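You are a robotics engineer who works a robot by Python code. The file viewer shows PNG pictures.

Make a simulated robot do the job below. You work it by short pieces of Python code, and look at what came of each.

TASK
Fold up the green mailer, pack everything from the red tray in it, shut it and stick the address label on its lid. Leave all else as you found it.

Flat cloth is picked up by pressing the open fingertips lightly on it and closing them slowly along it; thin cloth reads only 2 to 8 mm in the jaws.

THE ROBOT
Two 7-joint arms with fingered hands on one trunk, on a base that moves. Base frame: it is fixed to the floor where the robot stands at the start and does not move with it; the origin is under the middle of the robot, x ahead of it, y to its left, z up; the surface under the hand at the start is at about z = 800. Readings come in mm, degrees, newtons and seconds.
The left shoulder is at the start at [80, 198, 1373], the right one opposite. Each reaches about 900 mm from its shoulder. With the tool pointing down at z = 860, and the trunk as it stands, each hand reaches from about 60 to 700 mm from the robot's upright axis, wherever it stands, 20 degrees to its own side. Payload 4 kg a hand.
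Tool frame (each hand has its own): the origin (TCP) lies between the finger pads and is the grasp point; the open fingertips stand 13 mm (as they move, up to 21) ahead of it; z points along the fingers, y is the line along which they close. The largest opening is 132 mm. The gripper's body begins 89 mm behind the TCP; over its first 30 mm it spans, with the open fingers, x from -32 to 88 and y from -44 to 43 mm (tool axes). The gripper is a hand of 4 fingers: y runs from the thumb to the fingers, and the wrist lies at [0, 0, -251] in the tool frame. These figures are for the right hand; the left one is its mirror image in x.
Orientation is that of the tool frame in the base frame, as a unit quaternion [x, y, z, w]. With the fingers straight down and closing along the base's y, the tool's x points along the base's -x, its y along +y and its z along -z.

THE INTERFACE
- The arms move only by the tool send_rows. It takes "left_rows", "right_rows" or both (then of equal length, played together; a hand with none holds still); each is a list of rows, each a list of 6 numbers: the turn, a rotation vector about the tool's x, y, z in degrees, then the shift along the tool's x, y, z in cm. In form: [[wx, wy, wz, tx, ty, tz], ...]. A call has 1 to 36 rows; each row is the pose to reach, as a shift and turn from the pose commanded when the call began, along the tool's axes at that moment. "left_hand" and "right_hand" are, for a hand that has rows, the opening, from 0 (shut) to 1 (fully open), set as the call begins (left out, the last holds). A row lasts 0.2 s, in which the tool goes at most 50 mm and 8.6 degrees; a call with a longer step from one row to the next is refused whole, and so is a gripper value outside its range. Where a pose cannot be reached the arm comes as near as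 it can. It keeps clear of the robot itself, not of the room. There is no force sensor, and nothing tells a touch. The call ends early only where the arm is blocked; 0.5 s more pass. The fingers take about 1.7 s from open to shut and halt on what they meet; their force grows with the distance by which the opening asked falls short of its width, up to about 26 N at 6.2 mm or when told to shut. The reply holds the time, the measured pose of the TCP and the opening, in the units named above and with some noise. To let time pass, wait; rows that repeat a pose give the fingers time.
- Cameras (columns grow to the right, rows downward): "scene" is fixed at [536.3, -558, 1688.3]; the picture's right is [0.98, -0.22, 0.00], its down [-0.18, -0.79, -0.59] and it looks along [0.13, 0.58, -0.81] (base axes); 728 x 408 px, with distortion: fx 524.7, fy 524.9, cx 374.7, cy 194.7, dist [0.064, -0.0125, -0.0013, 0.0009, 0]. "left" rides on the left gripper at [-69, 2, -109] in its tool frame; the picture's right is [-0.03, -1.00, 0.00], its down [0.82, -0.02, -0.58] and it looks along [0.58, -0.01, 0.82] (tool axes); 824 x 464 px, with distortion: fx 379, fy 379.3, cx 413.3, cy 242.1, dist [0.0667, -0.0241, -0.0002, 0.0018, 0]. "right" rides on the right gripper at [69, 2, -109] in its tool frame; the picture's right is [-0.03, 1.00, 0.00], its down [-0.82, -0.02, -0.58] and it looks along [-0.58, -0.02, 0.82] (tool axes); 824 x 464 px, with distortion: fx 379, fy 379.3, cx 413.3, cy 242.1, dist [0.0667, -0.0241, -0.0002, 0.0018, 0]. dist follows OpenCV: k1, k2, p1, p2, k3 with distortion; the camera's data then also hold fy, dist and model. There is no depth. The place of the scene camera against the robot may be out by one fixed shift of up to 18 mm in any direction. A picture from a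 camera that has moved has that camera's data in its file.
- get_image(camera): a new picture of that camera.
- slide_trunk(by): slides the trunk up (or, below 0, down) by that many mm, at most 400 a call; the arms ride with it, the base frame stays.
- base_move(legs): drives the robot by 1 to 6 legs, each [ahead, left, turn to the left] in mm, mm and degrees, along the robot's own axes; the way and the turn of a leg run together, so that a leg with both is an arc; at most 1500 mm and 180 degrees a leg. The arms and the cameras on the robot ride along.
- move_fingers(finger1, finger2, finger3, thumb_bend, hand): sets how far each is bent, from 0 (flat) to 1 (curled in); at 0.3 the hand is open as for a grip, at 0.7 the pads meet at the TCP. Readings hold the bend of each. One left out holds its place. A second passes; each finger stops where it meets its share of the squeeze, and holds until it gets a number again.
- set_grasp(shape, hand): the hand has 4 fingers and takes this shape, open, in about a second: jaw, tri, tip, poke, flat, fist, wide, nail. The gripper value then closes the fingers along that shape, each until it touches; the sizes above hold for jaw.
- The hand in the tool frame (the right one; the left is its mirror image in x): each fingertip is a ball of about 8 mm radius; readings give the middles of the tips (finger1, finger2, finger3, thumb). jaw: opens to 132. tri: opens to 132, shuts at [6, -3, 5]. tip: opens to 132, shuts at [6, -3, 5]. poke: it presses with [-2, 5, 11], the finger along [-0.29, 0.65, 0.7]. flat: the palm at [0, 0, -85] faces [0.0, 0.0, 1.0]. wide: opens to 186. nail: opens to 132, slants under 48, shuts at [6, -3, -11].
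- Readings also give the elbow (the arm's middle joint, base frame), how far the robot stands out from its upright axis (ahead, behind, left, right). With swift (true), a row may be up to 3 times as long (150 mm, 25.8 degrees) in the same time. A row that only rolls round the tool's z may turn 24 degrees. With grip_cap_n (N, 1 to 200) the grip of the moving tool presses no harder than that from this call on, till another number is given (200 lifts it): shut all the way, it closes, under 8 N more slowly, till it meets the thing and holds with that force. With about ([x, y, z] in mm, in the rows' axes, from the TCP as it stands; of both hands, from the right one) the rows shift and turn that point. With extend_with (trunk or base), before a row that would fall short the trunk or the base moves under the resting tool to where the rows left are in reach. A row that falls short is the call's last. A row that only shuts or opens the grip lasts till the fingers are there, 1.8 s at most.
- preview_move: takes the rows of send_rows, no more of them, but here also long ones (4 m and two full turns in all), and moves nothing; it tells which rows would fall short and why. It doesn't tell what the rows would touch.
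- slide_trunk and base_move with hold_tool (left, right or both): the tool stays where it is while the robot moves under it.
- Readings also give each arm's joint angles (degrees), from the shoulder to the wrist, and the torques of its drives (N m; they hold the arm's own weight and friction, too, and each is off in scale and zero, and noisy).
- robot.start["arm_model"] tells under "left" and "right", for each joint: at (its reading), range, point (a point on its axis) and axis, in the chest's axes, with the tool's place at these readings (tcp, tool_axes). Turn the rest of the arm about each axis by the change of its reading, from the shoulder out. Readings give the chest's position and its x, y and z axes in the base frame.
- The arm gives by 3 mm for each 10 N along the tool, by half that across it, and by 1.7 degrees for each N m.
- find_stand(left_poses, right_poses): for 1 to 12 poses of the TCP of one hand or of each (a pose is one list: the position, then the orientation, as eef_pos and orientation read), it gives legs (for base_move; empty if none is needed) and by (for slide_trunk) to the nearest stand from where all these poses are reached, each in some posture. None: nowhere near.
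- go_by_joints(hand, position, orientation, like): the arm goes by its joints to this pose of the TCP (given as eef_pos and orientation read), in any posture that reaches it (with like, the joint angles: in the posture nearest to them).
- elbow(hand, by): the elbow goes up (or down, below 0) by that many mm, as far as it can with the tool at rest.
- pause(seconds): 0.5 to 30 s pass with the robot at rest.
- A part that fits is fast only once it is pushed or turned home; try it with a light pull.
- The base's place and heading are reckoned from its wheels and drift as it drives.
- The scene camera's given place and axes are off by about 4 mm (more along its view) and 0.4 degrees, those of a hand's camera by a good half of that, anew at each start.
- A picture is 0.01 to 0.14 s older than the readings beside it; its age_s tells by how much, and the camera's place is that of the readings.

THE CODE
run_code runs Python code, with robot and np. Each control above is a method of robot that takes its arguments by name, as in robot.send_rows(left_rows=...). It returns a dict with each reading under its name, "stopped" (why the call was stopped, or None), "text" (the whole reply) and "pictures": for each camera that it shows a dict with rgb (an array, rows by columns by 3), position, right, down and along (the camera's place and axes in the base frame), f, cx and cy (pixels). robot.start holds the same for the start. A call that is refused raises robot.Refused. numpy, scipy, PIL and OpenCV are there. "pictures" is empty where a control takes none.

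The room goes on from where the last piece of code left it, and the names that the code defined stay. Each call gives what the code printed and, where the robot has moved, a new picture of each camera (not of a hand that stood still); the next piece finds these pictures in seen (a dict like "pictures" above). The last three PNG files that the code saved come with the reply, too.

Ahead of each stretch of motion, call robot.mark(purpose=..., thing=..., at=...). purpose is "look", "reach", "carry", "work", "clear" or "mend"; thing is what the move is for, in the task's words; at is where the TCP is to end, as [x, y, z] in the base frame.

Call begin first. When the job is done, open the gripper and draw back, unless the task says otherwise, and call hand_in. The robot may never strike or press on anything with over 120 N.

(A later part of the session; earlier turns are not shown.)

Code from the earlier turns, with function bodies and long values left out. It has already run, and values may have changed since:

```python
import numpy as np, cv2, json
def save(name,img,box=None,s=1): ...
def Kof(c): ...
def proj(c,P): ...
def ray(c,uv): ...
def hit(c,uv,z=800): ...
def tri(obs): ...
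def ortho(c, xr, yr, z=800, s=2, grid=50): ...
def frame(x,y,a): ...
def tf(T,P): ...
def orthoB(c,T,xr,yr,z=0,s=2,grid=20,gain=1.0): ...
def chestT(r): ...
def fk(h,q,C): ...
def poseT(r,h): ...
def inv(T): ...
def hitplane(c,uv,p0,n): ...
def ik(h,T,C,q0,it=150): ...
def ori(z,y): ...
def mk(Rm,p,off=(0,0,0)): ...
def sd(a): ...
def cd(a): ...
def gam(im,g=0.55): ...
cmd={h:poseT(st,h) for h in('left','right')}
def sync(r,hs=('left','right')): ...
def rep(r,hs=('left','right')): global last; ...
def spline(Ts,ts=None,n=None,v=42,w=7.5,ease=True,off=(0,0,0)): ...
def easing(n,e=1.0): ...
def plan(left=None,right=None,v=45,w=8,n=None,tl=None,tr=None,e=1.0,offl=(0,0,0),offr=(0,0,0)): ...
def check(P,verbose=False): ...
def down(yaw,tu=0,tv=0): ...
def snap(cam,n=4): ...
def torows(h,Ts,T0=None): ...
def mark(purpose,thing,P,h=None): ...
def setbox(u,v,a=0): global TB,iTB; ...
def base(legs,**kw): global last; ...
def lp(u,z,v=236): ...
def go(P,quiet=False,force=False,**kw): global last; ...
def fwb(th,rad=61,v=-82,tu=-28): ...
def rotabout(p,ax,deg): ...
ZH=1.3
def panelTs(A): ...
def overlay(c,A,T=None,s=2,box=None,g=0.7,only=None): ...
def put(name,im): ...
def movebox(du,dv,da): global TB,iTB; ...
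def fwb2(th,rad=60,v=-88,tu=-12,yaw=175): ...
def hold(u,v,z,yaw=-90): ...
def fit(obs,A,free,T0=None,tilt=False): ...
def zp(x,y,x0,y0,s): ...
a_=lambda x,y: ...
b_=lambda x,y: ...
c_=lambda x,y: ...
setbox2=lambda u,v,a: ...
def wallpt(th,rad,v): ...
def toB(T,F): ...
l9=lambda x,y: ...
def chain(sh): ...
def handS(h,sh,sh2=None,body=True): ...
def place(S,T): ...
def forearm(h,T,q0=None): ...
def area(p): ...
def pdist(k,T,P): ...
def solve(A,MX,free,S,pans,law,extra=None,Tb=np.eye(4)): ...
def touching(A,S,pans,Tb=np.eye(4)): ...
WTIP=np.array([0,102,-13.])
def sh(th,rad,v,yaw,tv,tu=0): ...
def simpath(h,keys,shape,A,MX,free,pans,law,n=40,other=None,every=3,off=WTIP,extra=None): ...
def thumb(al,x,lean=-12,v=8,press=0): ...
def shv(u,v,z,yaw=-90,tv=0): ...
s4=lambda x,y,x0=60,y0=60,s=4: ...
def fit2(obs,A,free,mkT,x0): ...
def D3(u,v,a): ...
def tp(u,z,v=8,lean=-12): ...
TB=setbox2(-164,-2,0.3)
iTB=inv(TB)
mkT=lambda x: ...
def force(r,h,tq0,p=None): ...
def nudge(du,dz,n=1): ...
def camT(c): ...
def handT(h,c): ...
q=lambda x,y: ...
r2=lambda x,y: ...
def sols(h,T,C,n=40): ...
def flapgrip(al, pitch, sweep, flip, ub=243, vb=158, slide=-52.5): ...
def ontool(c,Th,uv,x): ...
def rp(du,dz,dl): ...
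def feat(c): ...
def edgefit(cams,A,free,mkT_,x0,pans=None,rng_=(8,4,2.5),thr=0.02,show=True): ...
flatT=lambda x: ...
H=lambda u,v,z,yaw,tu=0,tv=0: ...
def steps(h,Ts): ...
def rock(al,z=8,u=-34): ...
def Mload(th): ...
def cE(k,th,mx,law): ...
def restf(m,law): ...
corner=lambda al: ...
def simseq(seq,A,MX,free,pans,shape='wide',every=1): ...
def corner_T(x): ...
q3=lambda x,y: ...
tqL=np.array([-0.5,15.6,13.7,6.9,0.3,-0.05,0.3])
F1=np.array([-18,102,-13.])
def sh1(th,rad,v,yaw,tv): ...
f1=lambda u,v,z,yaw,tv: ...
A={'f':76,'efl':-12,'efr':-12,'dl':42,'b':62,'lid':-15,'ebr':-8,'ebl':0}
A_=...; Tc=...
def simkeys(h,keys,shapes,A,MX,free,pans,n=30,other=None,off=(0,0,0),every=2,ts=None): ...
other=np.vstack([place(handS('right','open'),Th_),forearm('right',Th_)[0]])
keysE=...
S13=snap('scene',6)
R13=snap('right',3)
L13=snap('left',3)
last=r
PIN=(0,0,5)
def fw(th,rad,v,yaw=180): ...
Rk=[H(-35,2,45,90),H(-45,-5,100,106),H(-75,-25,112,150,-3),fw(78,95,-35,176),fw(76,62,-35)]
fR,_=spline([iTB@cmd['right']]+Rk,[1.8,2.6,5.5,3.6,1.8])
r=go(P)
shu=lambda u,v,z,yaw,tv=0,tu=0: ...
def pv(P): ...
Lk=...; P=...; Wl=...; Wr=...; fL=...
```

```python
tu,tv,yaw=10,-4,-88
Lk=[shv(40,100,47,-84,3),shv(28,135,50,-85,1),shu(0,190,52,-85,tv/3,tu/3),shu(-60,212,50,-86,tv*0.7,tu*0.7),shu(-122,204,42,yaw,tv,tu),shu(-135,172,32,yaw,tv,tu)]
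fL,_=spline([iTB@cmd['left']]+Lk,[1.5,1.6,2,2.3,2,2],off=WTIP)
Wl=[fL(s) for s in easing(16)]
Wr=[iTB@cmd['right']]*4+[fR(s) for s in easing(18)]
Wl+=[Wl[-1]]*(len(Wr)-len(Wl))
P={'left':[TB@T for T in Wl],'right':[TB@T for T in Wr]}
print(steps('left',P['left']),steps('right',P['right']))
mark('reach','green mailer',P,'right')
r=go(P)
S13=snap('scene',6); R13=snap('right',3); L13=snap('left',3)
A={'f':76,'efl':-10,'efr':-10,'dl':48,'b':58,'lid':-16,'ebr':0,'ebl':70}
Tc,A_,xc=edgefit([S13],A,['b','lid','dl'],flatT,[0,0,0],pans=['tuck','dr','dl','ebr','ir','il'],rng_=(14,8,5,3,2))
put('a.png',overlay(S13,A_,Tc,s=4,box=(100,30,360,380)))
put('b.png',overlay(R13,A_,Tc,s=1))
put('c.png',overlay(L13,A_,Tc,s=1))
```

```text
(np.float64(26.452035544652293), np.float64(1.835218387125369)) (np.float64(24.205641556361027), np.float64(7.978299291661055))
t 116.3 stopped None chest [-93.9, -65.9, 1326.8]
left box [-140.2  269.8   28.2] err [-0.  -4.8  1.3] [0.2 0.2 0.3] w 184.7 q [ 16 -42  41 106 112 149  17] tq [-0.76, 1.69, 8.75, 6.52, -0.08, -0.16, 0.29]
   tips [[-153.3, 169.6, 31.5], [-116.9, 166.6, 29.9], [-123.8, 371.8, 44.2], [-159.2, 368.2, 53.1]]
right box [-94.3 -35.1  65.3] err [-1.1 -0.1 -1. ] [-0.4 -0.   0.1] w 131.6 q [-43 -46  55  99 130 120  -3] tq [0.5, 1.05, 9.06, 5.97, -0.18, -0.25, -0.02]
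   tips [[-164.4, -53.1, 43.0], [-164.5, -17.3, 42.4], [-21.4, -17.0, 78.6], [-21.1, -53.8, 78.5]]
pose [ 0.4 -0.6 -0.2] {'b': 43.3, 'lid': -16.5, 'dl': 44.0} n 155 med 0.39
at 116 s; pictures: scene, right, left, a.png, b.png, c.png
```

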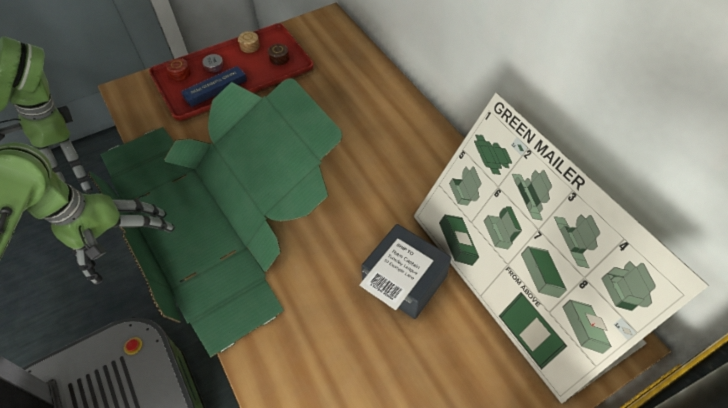

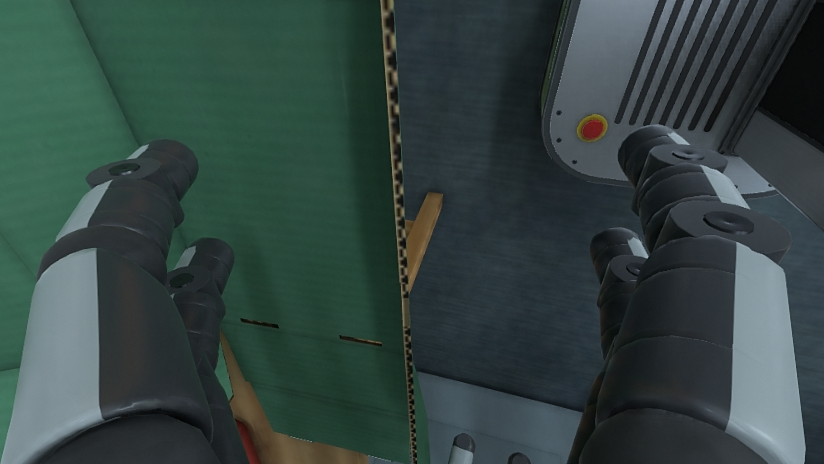

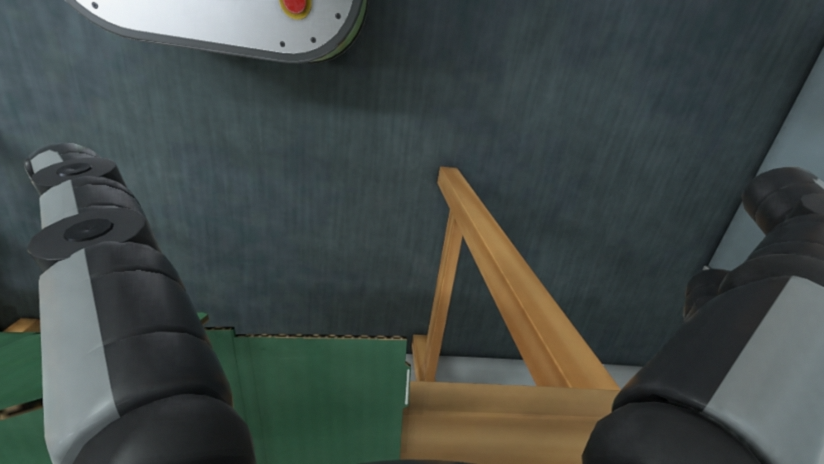

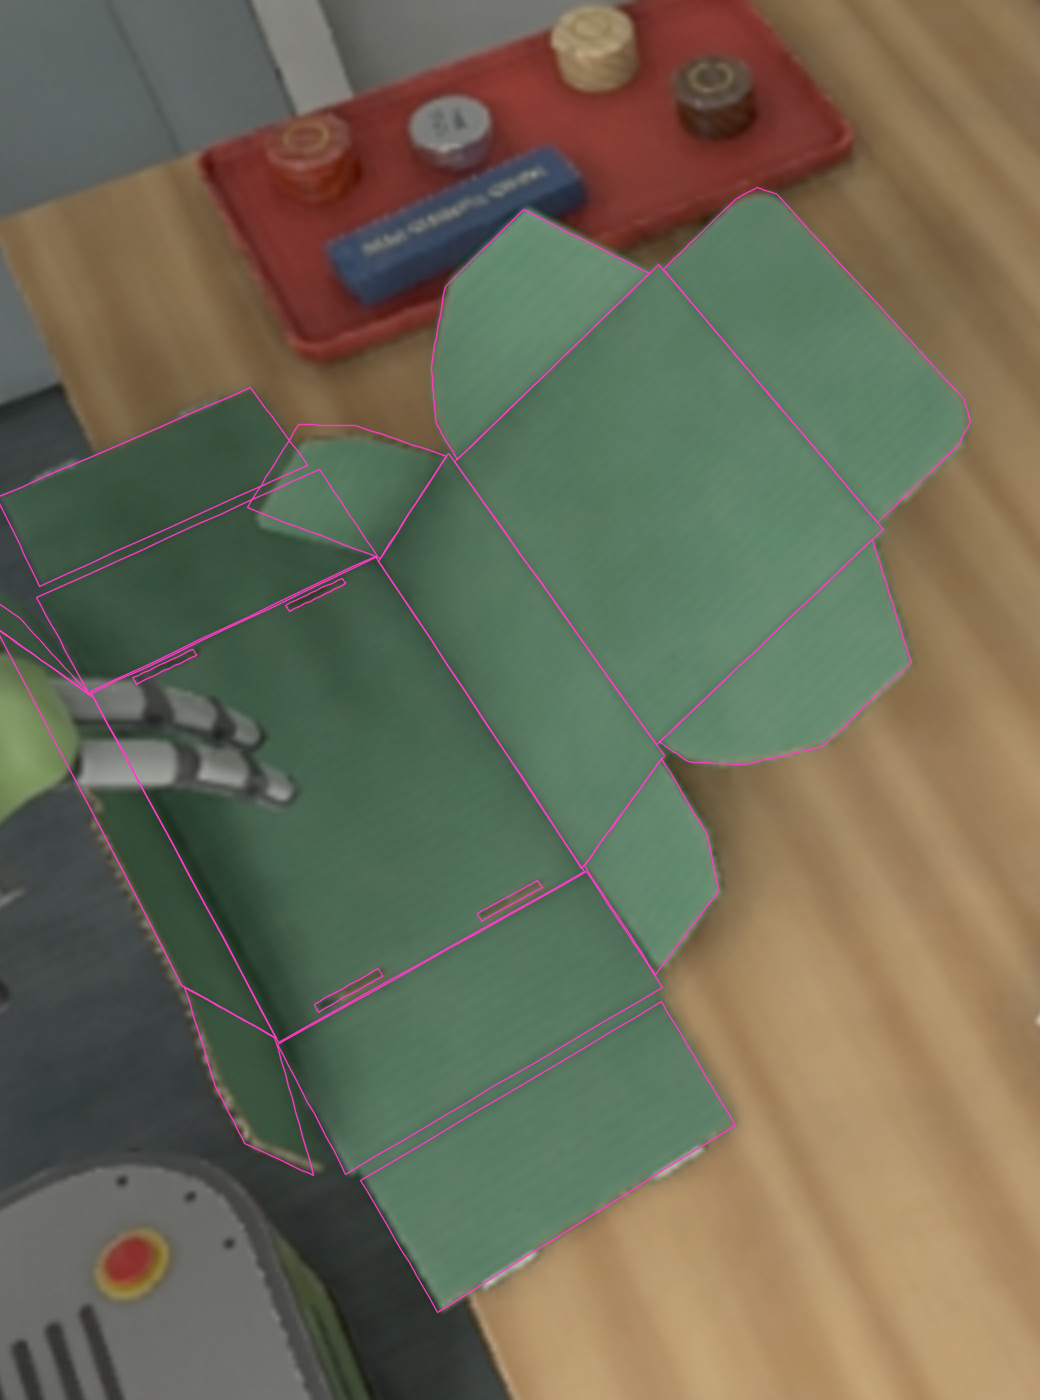

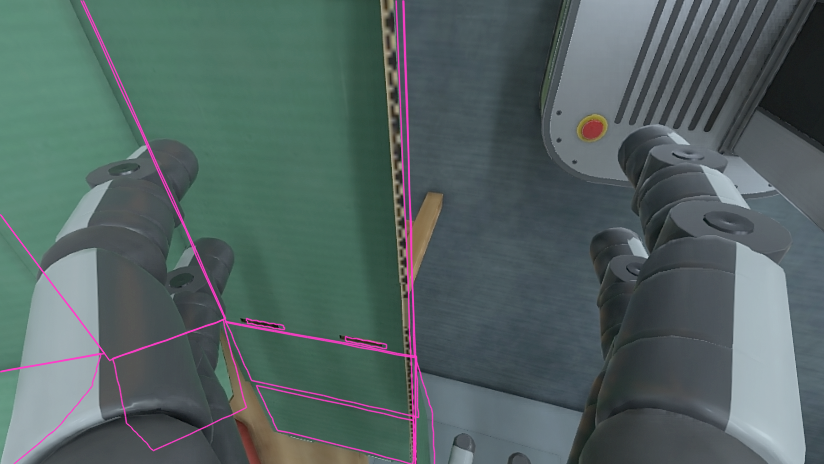

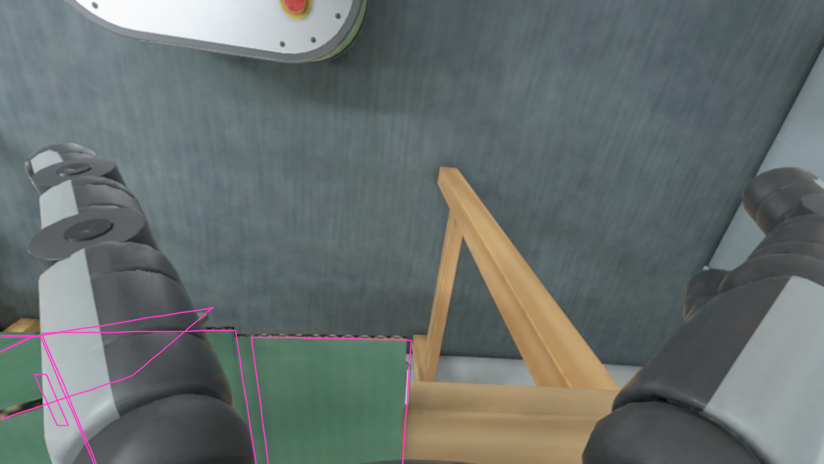

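```python
Wr=[fw(77,r_,-35) for r_ in (58,51,43,35,28,24,22,22,22)]+[fw(t_,22,-35) for t_ in (80,85,88,89)]
for T in Wr: T[0,3]+=1.5
P={'right':[TB@T for T in Wr]}
mark('reach','green mailer',P,'right')
r=go(P,right_hand=0.0)
S13=snap('scene',6); R13=snap('right',3); L13=snap('left',3)
A={'f':88,'efl':-10,'efr':-10,'dl':44,'b':43,'lid':-16,'ebr':0,'ebl':80}
Tc,A_,xc=edgefit([S13],A,['b','lid','dl','ebl'],flatT,[0,0,0],pans=['tuck','dr','dl','ebr','ir','il'],rng_=(8,5,3,2))
put('a.png',overlay(S13,A_,Tc,s=4,box=(60,60,360,380)))
put('b.png',overlay(R13,A_,Tc,s=1))
put('c.png',overlay(L13,A_,Tc,s=1))
```

```text
t 119.5 stopped None chest [-93.7, -65.7, 1326.8]
right box [-77.7 -35.4  26.4] err [-1.7 -0.4 -1.9] [-0.3 -0.3 -0. ] w 49.3 q [-34 -35  55  83 134 128 -15] tq [-0.37, 3.69, 10.62, 5.97, -0.14, 0.11, 0.07]
   tips [[-107.5, -53.1, 20.4], [-110.1, -17.4, 21.2], [-49.9, -16.5, 22.2], [-42.5, -53.5, 22.0]]
pose [ 0.4 -0.7 -0.2] {'b': 43.2, 'lid': -16.4, 'dl': 44.0, 'ebl': 80.0} n 144 med 0.37
at 121 s; pictures: scene, right, a.png, b.png, c.png
```

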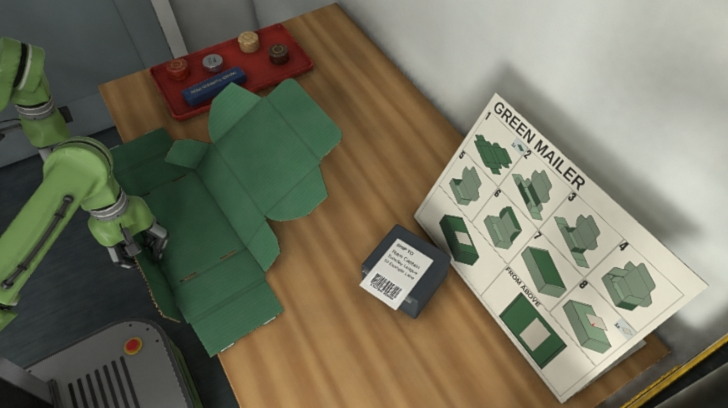

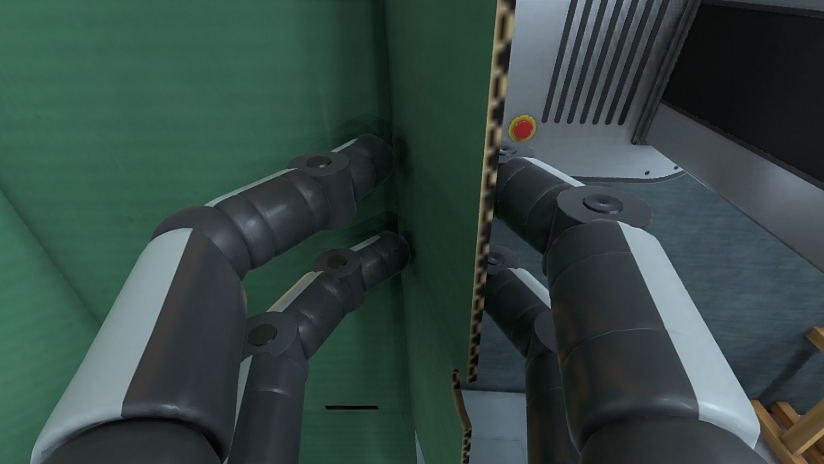

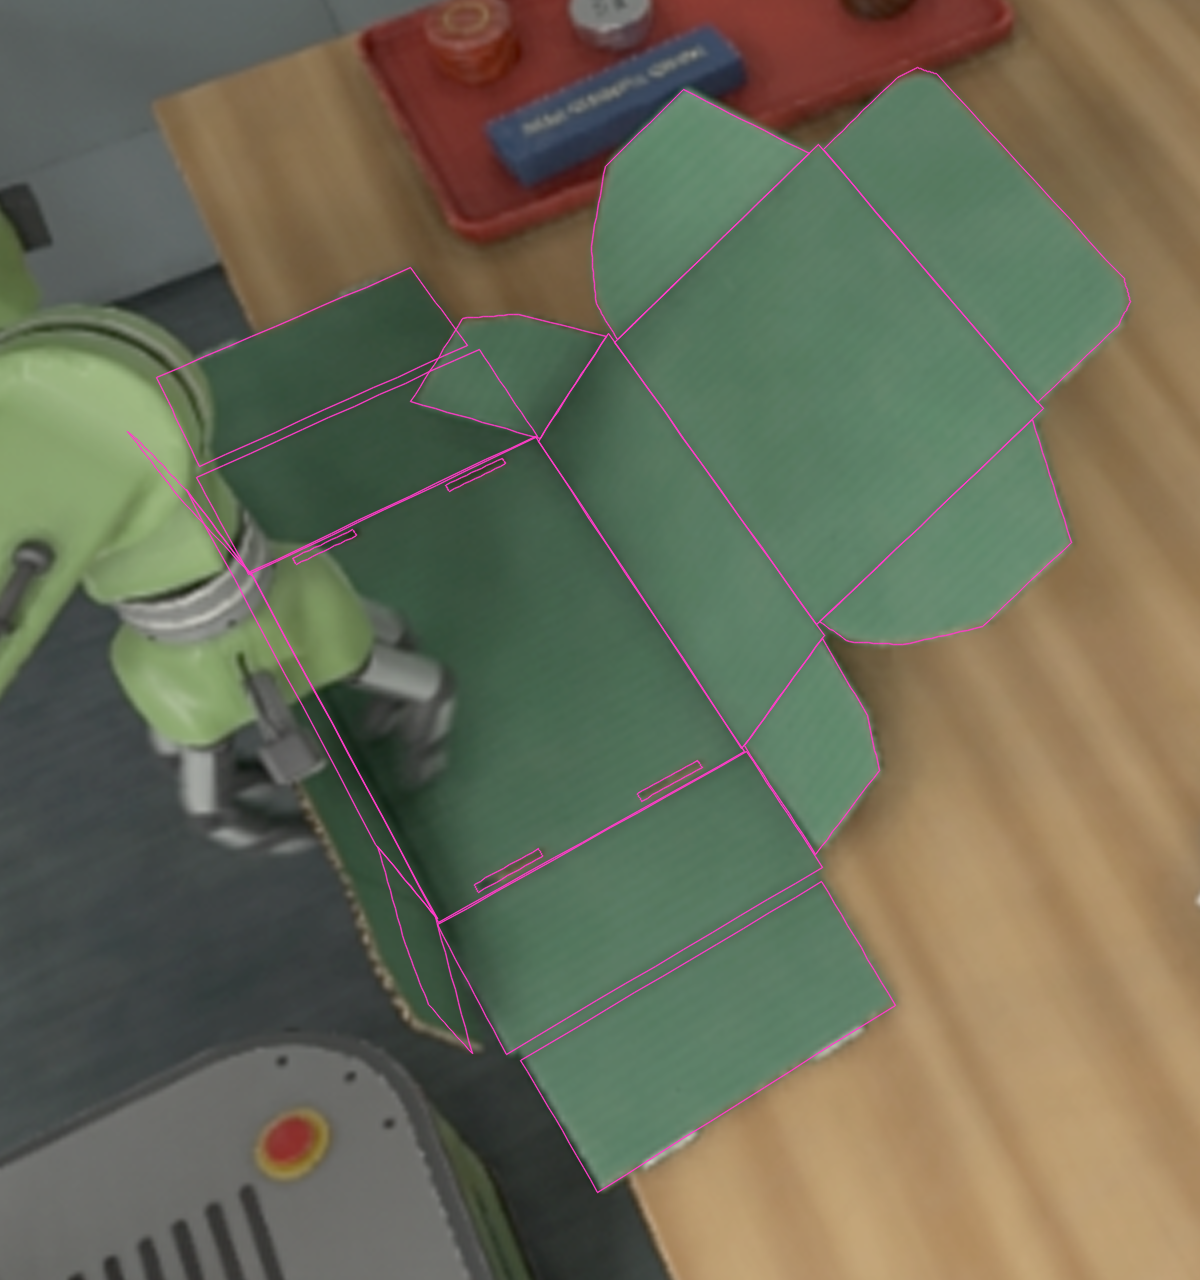

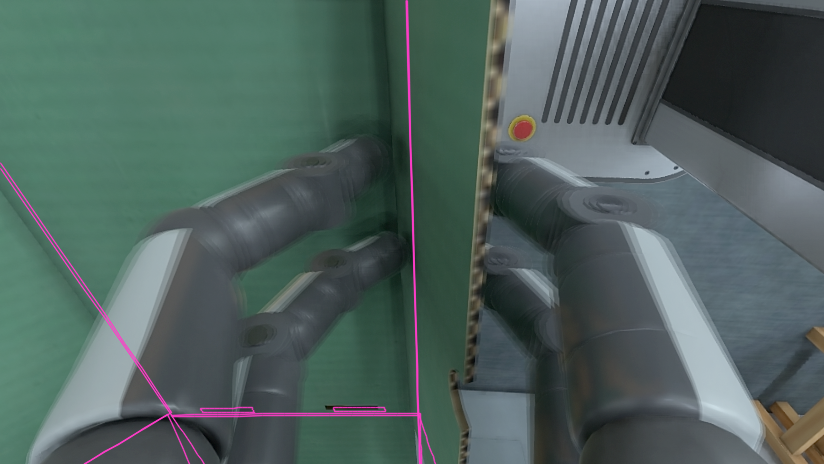

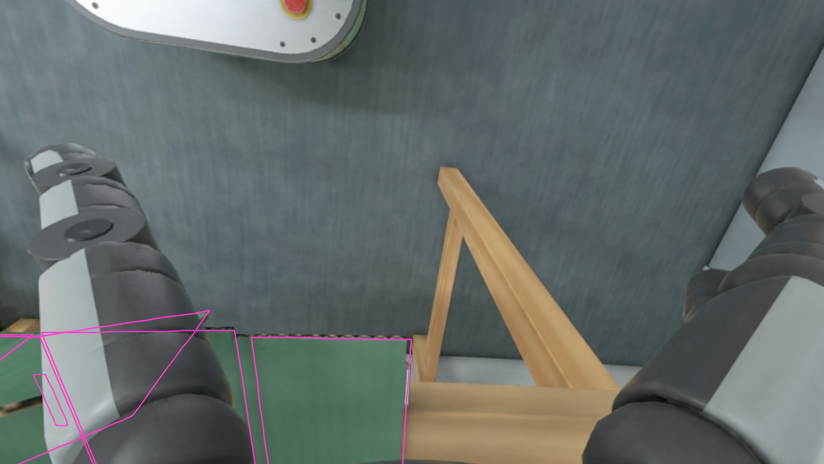

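```python
r=robot.get_image(camera='right'); print(r['text'])
R13=snap('right',3)
for f_ in (76,80): put(f'a{f_}.png',overlay(R13,{**A_,'f':f_},TB@D3(1.5,-0.5,-0.2),s=2,only=['f','efl','base']))
```

```text
taken
at 121 s; pictures: a76.png, a80.png
```

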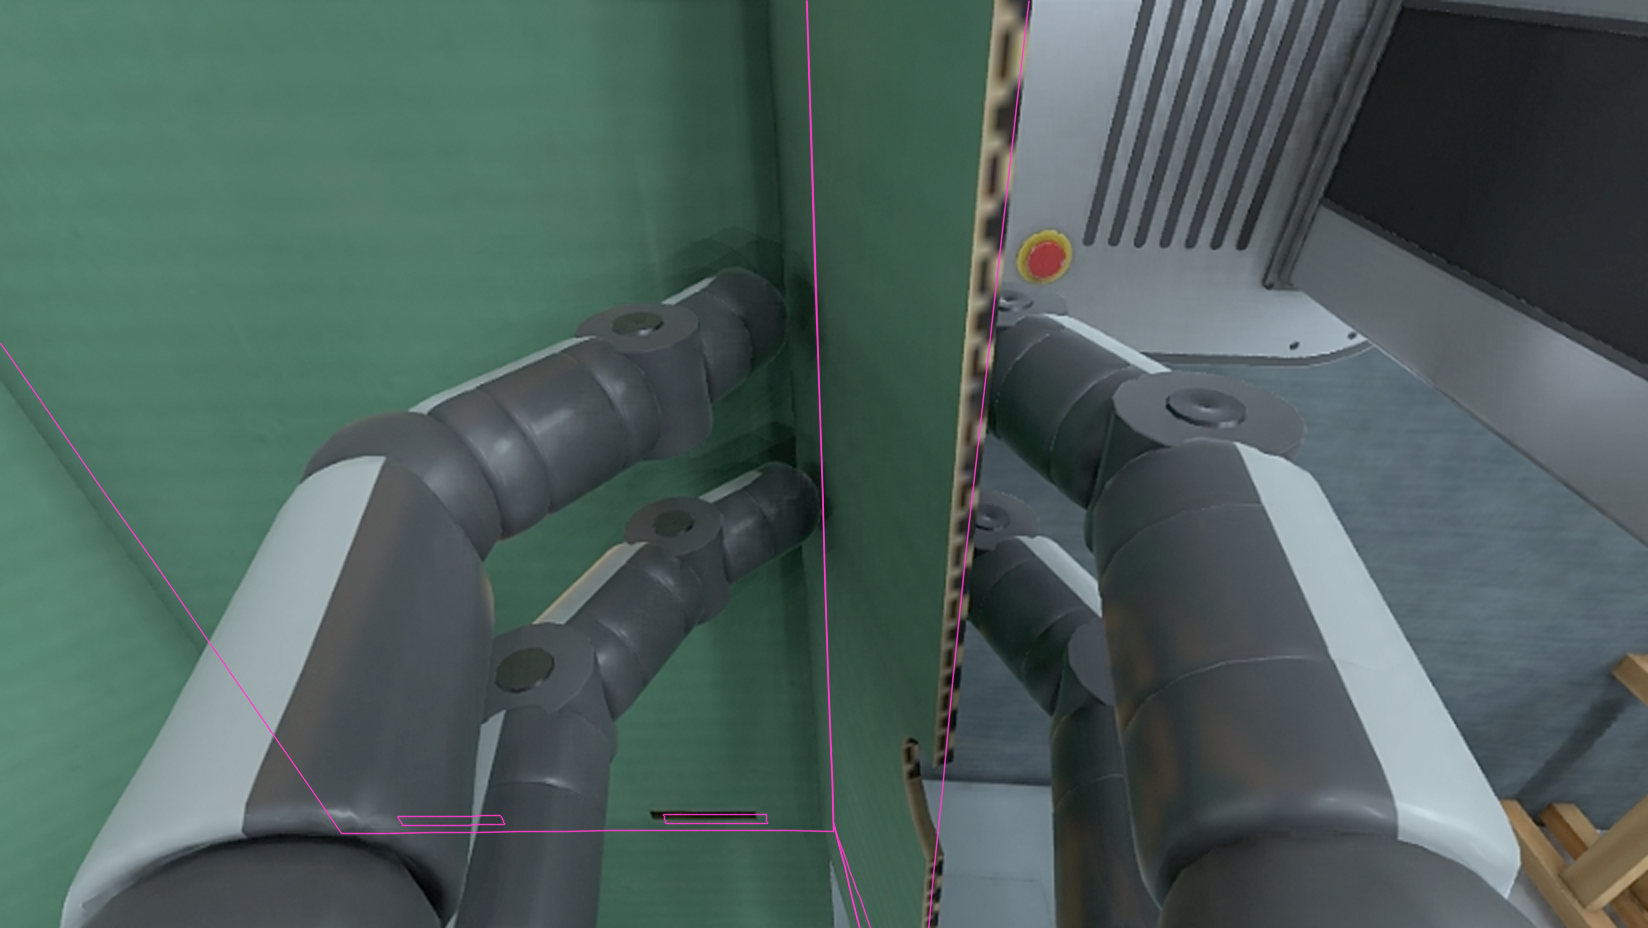

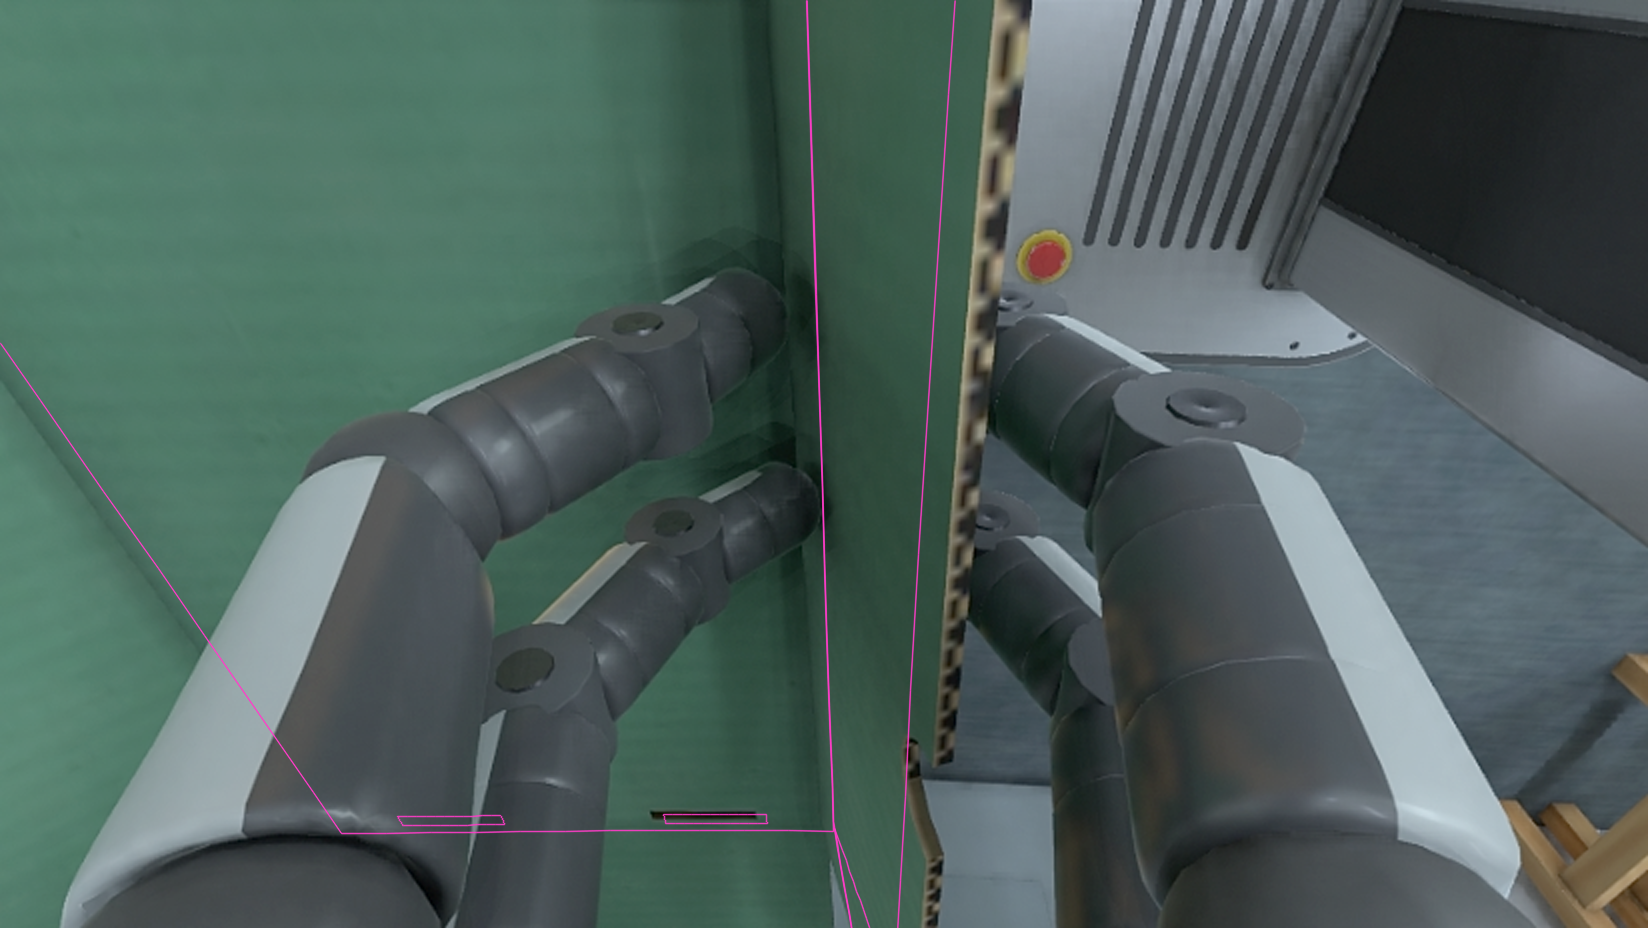

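```python
T0=iTB@cmd['right']
Wr=[T0]*3+[rotabout([-73,0,1.3],[0,1,0],a)@T0 for a in (2.5,6.5,9.5,10)]
P={'right':[TB@T for T in Wr]}
mark('work','green mailer',P,'right')
r=go(P,right_hand=0.0,grip_cap_n=200)
print(r['right_bend'],r['right_fingertips'])
S13=snap('scene',6); R13=snap('right',3); L13=snap('left',3)
A={'f':86,'efl':-10,'efr':-10,'dl':44,'b':43,'lid':-16,'ebr':0,'ebl':80}
Tc,A_,xc=edgefit([S13,L13],A,['b','lid'],flatT,[2,0,0],pans=['tuck','dr','dl','ebr','ir','il'],rng_=(8,5,3,2))
put('a.png',overlay(S13,A_,Tc,s=4,box=(60,60,360,380)))
put('b.png',overlay(R13,A_,Tc,s=2))
```

```text
t 122.9 stopped None chest [-93.5, -65.5, 1326.8]
right box [-72.3 -35.7  27.4] err [-1.1 -0.7 -1. ] [-0.3 -0.3 -0.1] w 0.1 q [-30 -29  60  70 130 139 -26] tq [0.46, 4.97, 11.18, 5.49, -0.14, 0.23, 0.03]
   tips [[-80.1, -54.0, 23.9], [-80.8, -17.7, 22.6], [-67.5, -16.9, 21.5], [-67.6, -53.9, 22.6]]
[0.7, 0.7, 0.71, 0.71] [[18.3, 7.1, 4.7], [-18.0, 7.7, 5.9], [-18.8, -5.6, 5.0], [18.2, -5.4, 4.1]]
pose [ 0.7 -1.  -0. ] {'b': 44.2, 'lid': -17.2} n 158 med 0.43
at 123 s; pictures: scene, right, a.png, b.png
```

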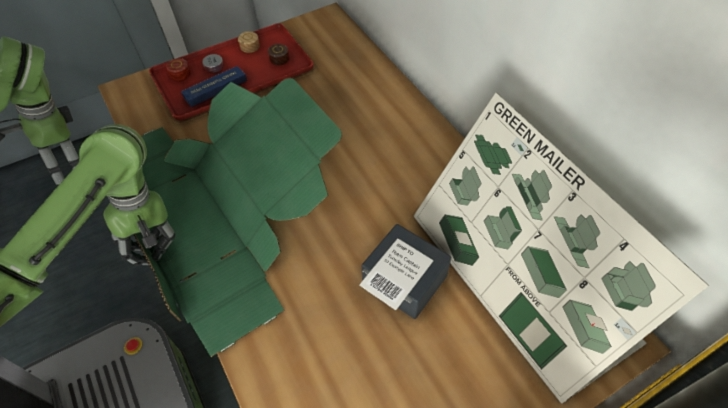

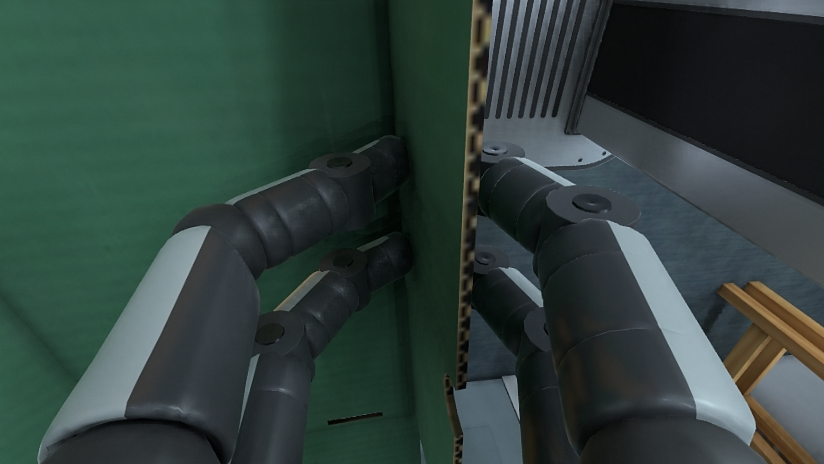

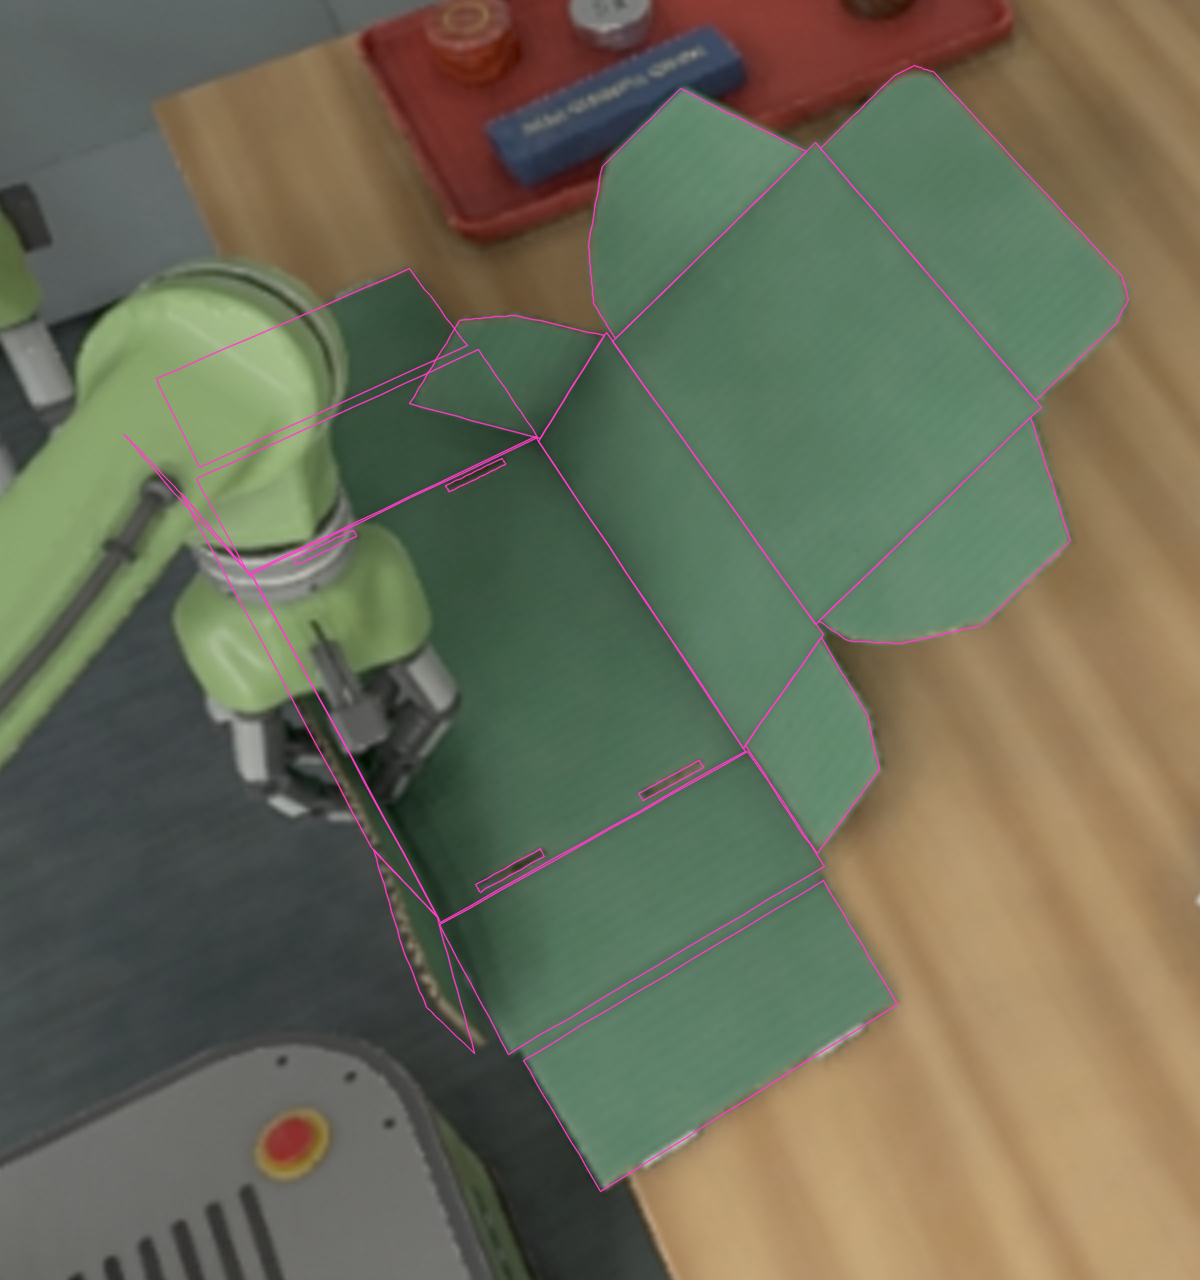

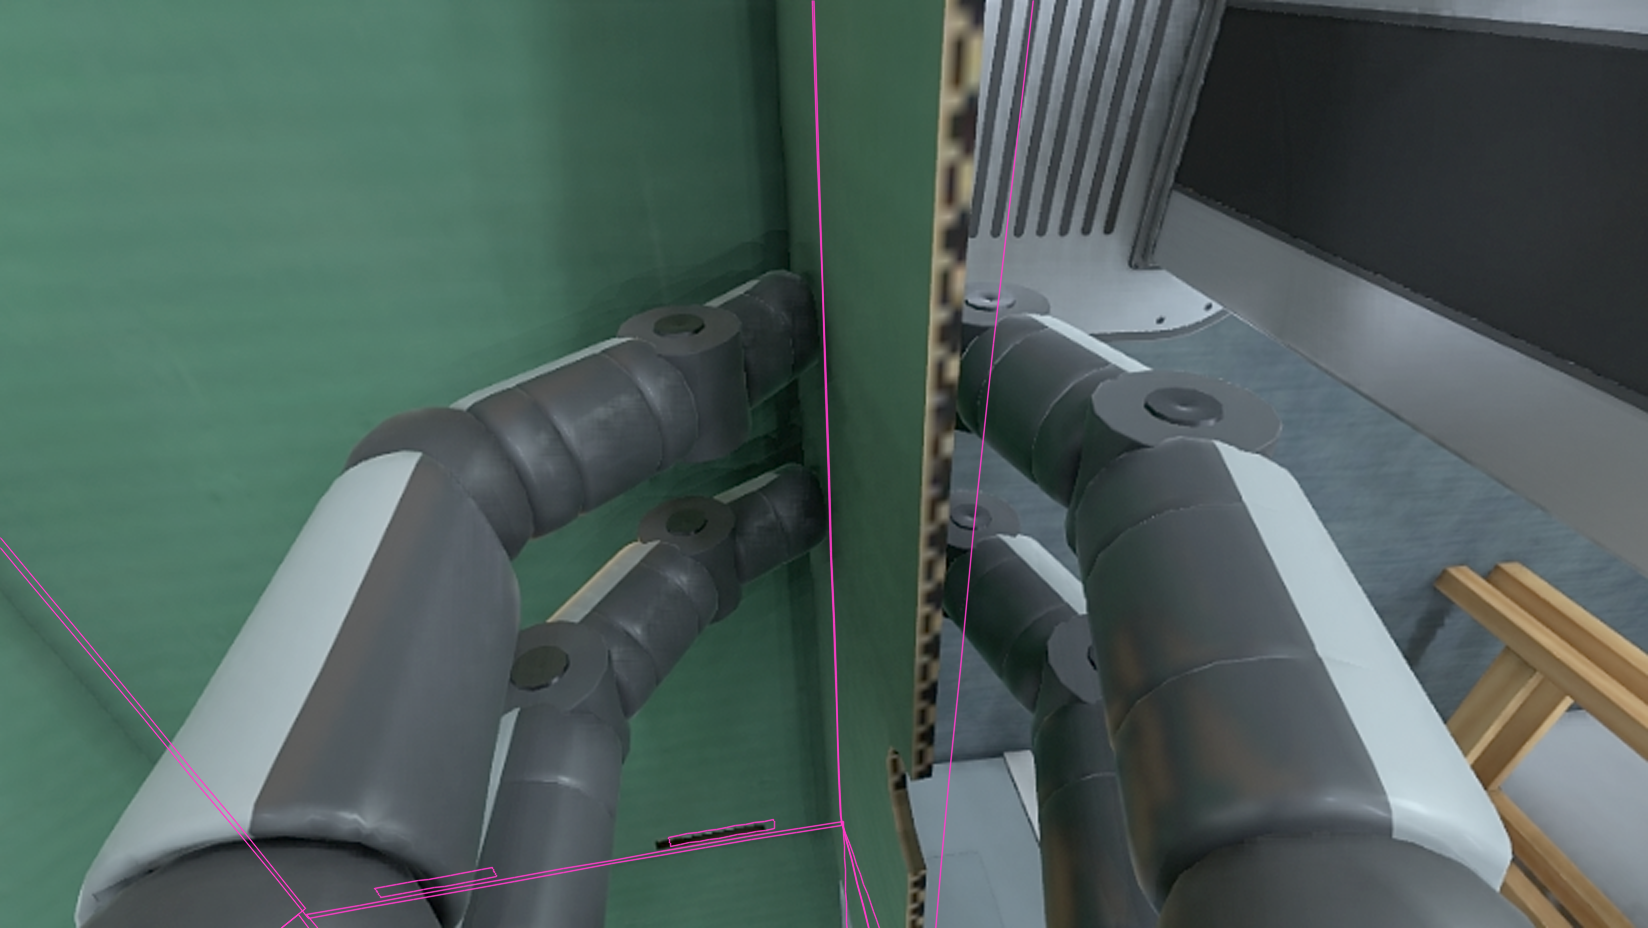

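```python
movebox(1.5,-0.8,0)
Th_=iTB@poseT(last,'right'); other=np.vstack([place(handS('right','j0'),Th_),forearm('right',Th_)[0]])
keysE=[shu(-110,171,30,-90,-3,7),shu(-67,161,30,-90,-1,2),shu(-36,141,30,-90,0,0),shu(-25,122,30,-90,0,0),shu(-24,99,30,-90,0,0),shu(-29,83,30,-90,0,0)]
As,MX=simkeys('left',[iTB@cmd['left']]+keysE,'wide',{'b':44,'lid':-16,'dl':44,'f':88,'ebl':80},{'ebl':160},['efl','ebl'],['f','efl','b','lid','dl','ebl'],n=42,other=other,off=WTIP,every=6)
P=plan(left=keysE,tl=[1.5,2.2,2,1.3,1.4,1.3],offl=WTIP,n=10)
mark('work','green mailer',P,'left')
r=go(P,grip_cap_n=200)
S13=snap('scene',6); R13=snap('right',3); L13=snap('left',3)
A={'f':88,'efl':150,'efr':-10,'dl':44,'b':44,'lid':-17,'ebr':0,'ebl':80}
put('b.png',overlay(L13,A,TB,s=2,only=['f','efl','ebl','base','ol','il']))
```

```text
box in table frame [-159.6    7.1] 3.9
0 [-136.  173.   32.] {'efl': 0, 'ebl': 80} f:127(51.4N) ik 0 q5 112 zmin 21 gap 175
6 [-112.  171.   30.] {'efl': 0, 'ebl': 80} f:127(51.4N) ik 0 q5 117 zmin 20 gap 171
12 [-88. 167.  30.] {'efl': 19, 'ebl': 80} f:127(51.4N) efl:13(1.1N) ik 0 q5 121 zmin 21 gap 167
18 [-65. 160.  30.] {'efl': 45, 'ebl': 80} f:127(51.4N) efl:13(1.2N) ik 0 q5 125 zmin 21 gap 160
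24 [-44. 148.  30.] {'efl': 68, 'ebl': 80} f:127(51.4N) efl:13(1.0N) ik 0 q5 128 zmin 22 gap 148
30 [-28. 130.  30.] {'efl': 87, 'ebl': 80} f:127(51.4N) efl:13(0.9N) ik 0 q5 128 zmin 22 gap 130
36 [-24. 106.  30.] {'efl': 121, 'ebl': 80} f:127(51.4N) efl:27(1.9N) ik 0 q5 128 zmin 22 gap 106
42 [-29.  83.  30.] {'efl': 149, 'ebl': 80} f:127(51.4N) efl:27(1.5N) ik 0 q5 128 zmin 22 gap 83
t 126.0 stopped None chest [-93.6, -65.5, 1326.9]
left box [-31.  181.8  20.3] err [-2.  -3.2  3.3] [0.  0.1 0.7] w 184.3 q [ -1 -23  29 102 127 139  42] tq [-1.48, 4.7, 9.92, 6.88, 0.12, 0.08, 0.25]
   tips [[-47.8, 70.4, 41.2], [-12.7, 81.1, 32.5], [-14.1, 284.4, 31.5], [-51.2, 281.8, 35.0]]
at 126 s; pictures: scene, left, b.png
```

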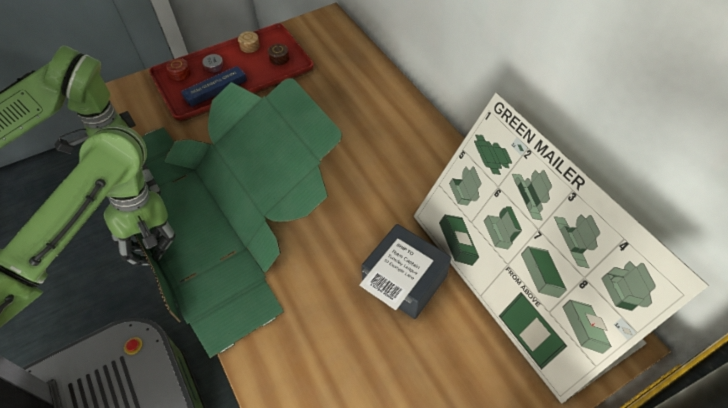

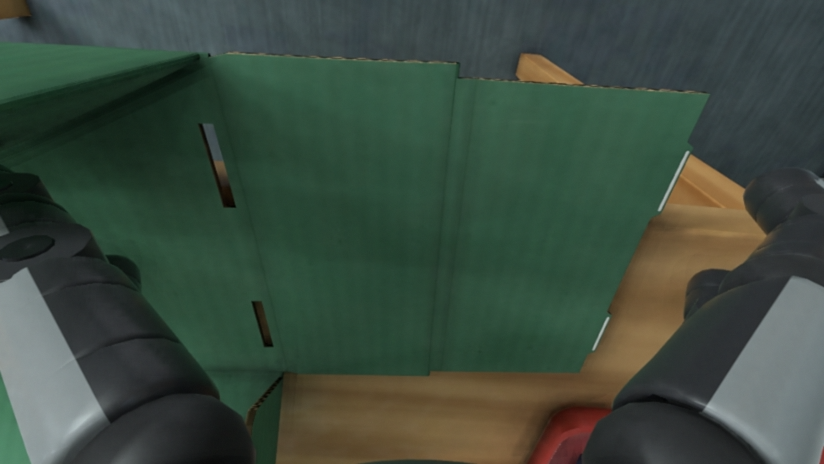

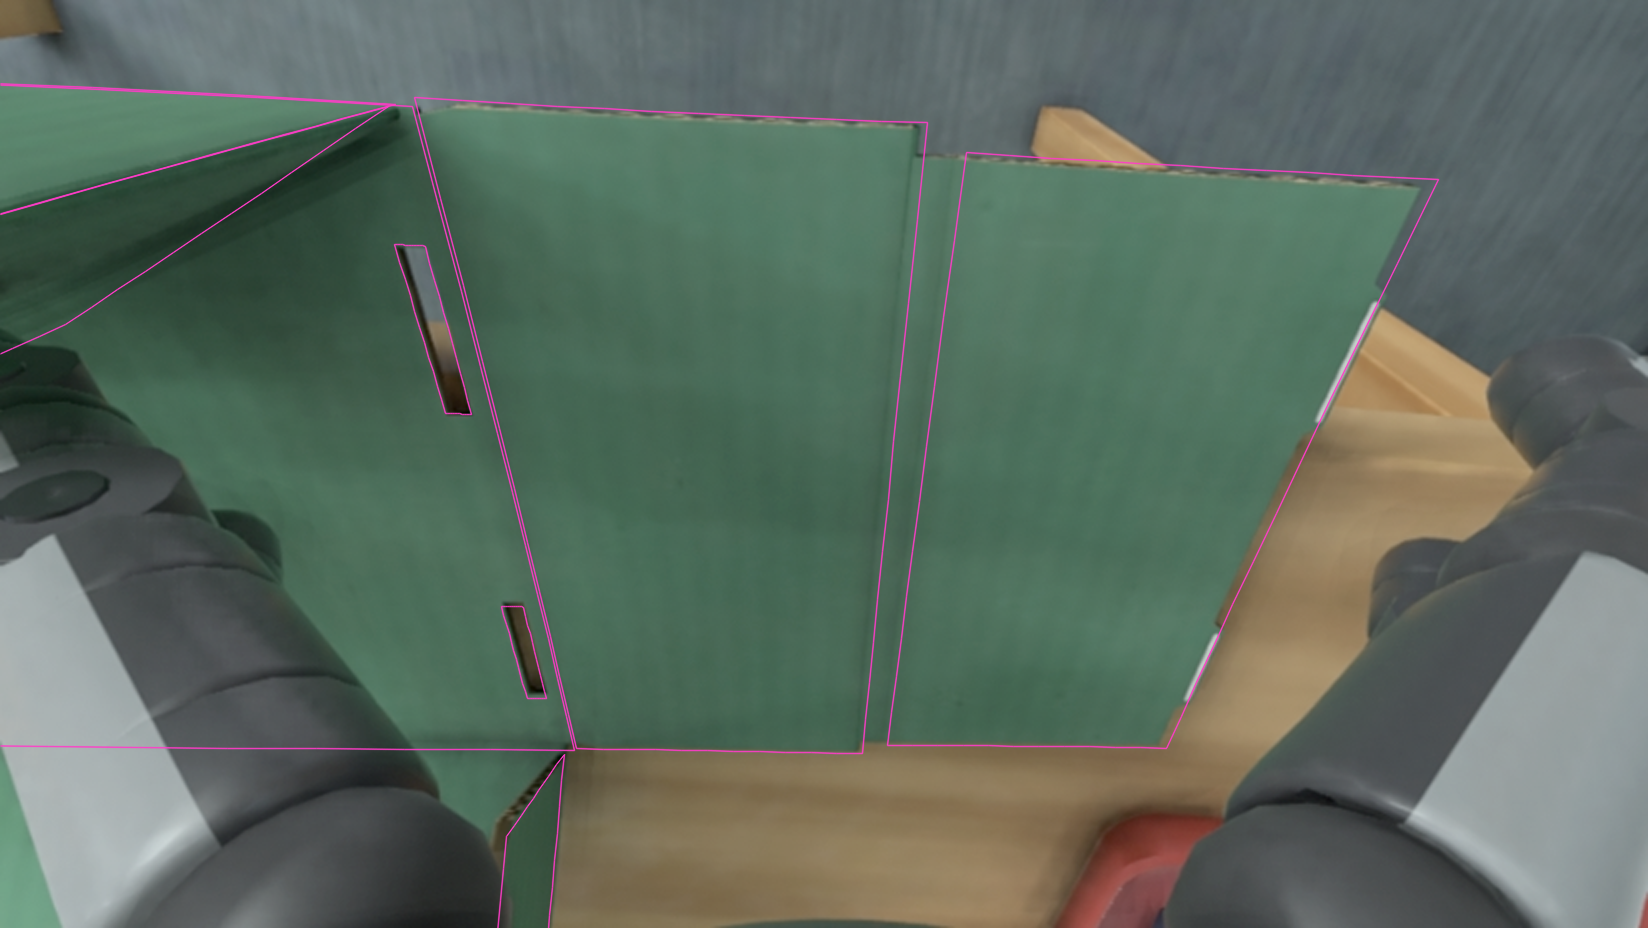

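```python
def earpt(th,r_,l,e,sg=1): 
    n=l*sd(e); return np.array([77+r_*cd(th)-n*sd(th),sg*(117.5+l*cd(e)),ZH+r_*sd(th)+n*cd(th)])
print(earpt(44,34,59,80))
P=plan(left=[H(-28,189,50,-90),H(-20,184,102,-90),H(8,152,124,-90),H(39,129,112,-90),H(44,128,71,-90)],tl=[1.8,2,2,2,2.4],n=11)
mark('reach','green mailer',P,'left')
r=go(P,left_hand=0.27)
print(r['left_bend'],r['left_fingertips'])
S13=snap('scene',6); R13=snap('right',3); L13=snap('left',3)
A={'f':88,'efl':82,'efr':-10,'dl':44,'b':44,'lid':-17,'ebr':0,'ebl':80}
put('b.png',overlay(L13,A,TB,s=2,only=['f','efl','ebl','base','ol','il','b']))
put('a.png',overlay(S13,A,TB,s=4,box=(60,30,360,300)))
```

```text
[ 61.09536123 127.74524248  66.71465793]
t 128.9 stopped None chest [-92.3, -65.1, 1331.8]
left box [ 41.1 125.3  71.8] err [-2.9 -2.7  0.8] [0.  0.1 0.5] w 49.7 q [ -9 -10  36  89 116 152  40] tq [-0.6, 9.33, 11.19, 6.86, 0.14, -0.16, 0.27]
   tips [[24.0, 93.5, 66.4], [59.0, 92.7, 67.0], [58.5, 157.6, 66.6], [21.7, 158.4, 66.7]]
[0.55, 0.55, 0.55, 0.55] [[-17.4, 31.7, 5.4], [17.6, 32.8, 4.8], [17.7, -32.1, 5.2], [-19.1, -33.3, 5.2]]
at 129 s; pictures: scene, left, b.png, a.png
```

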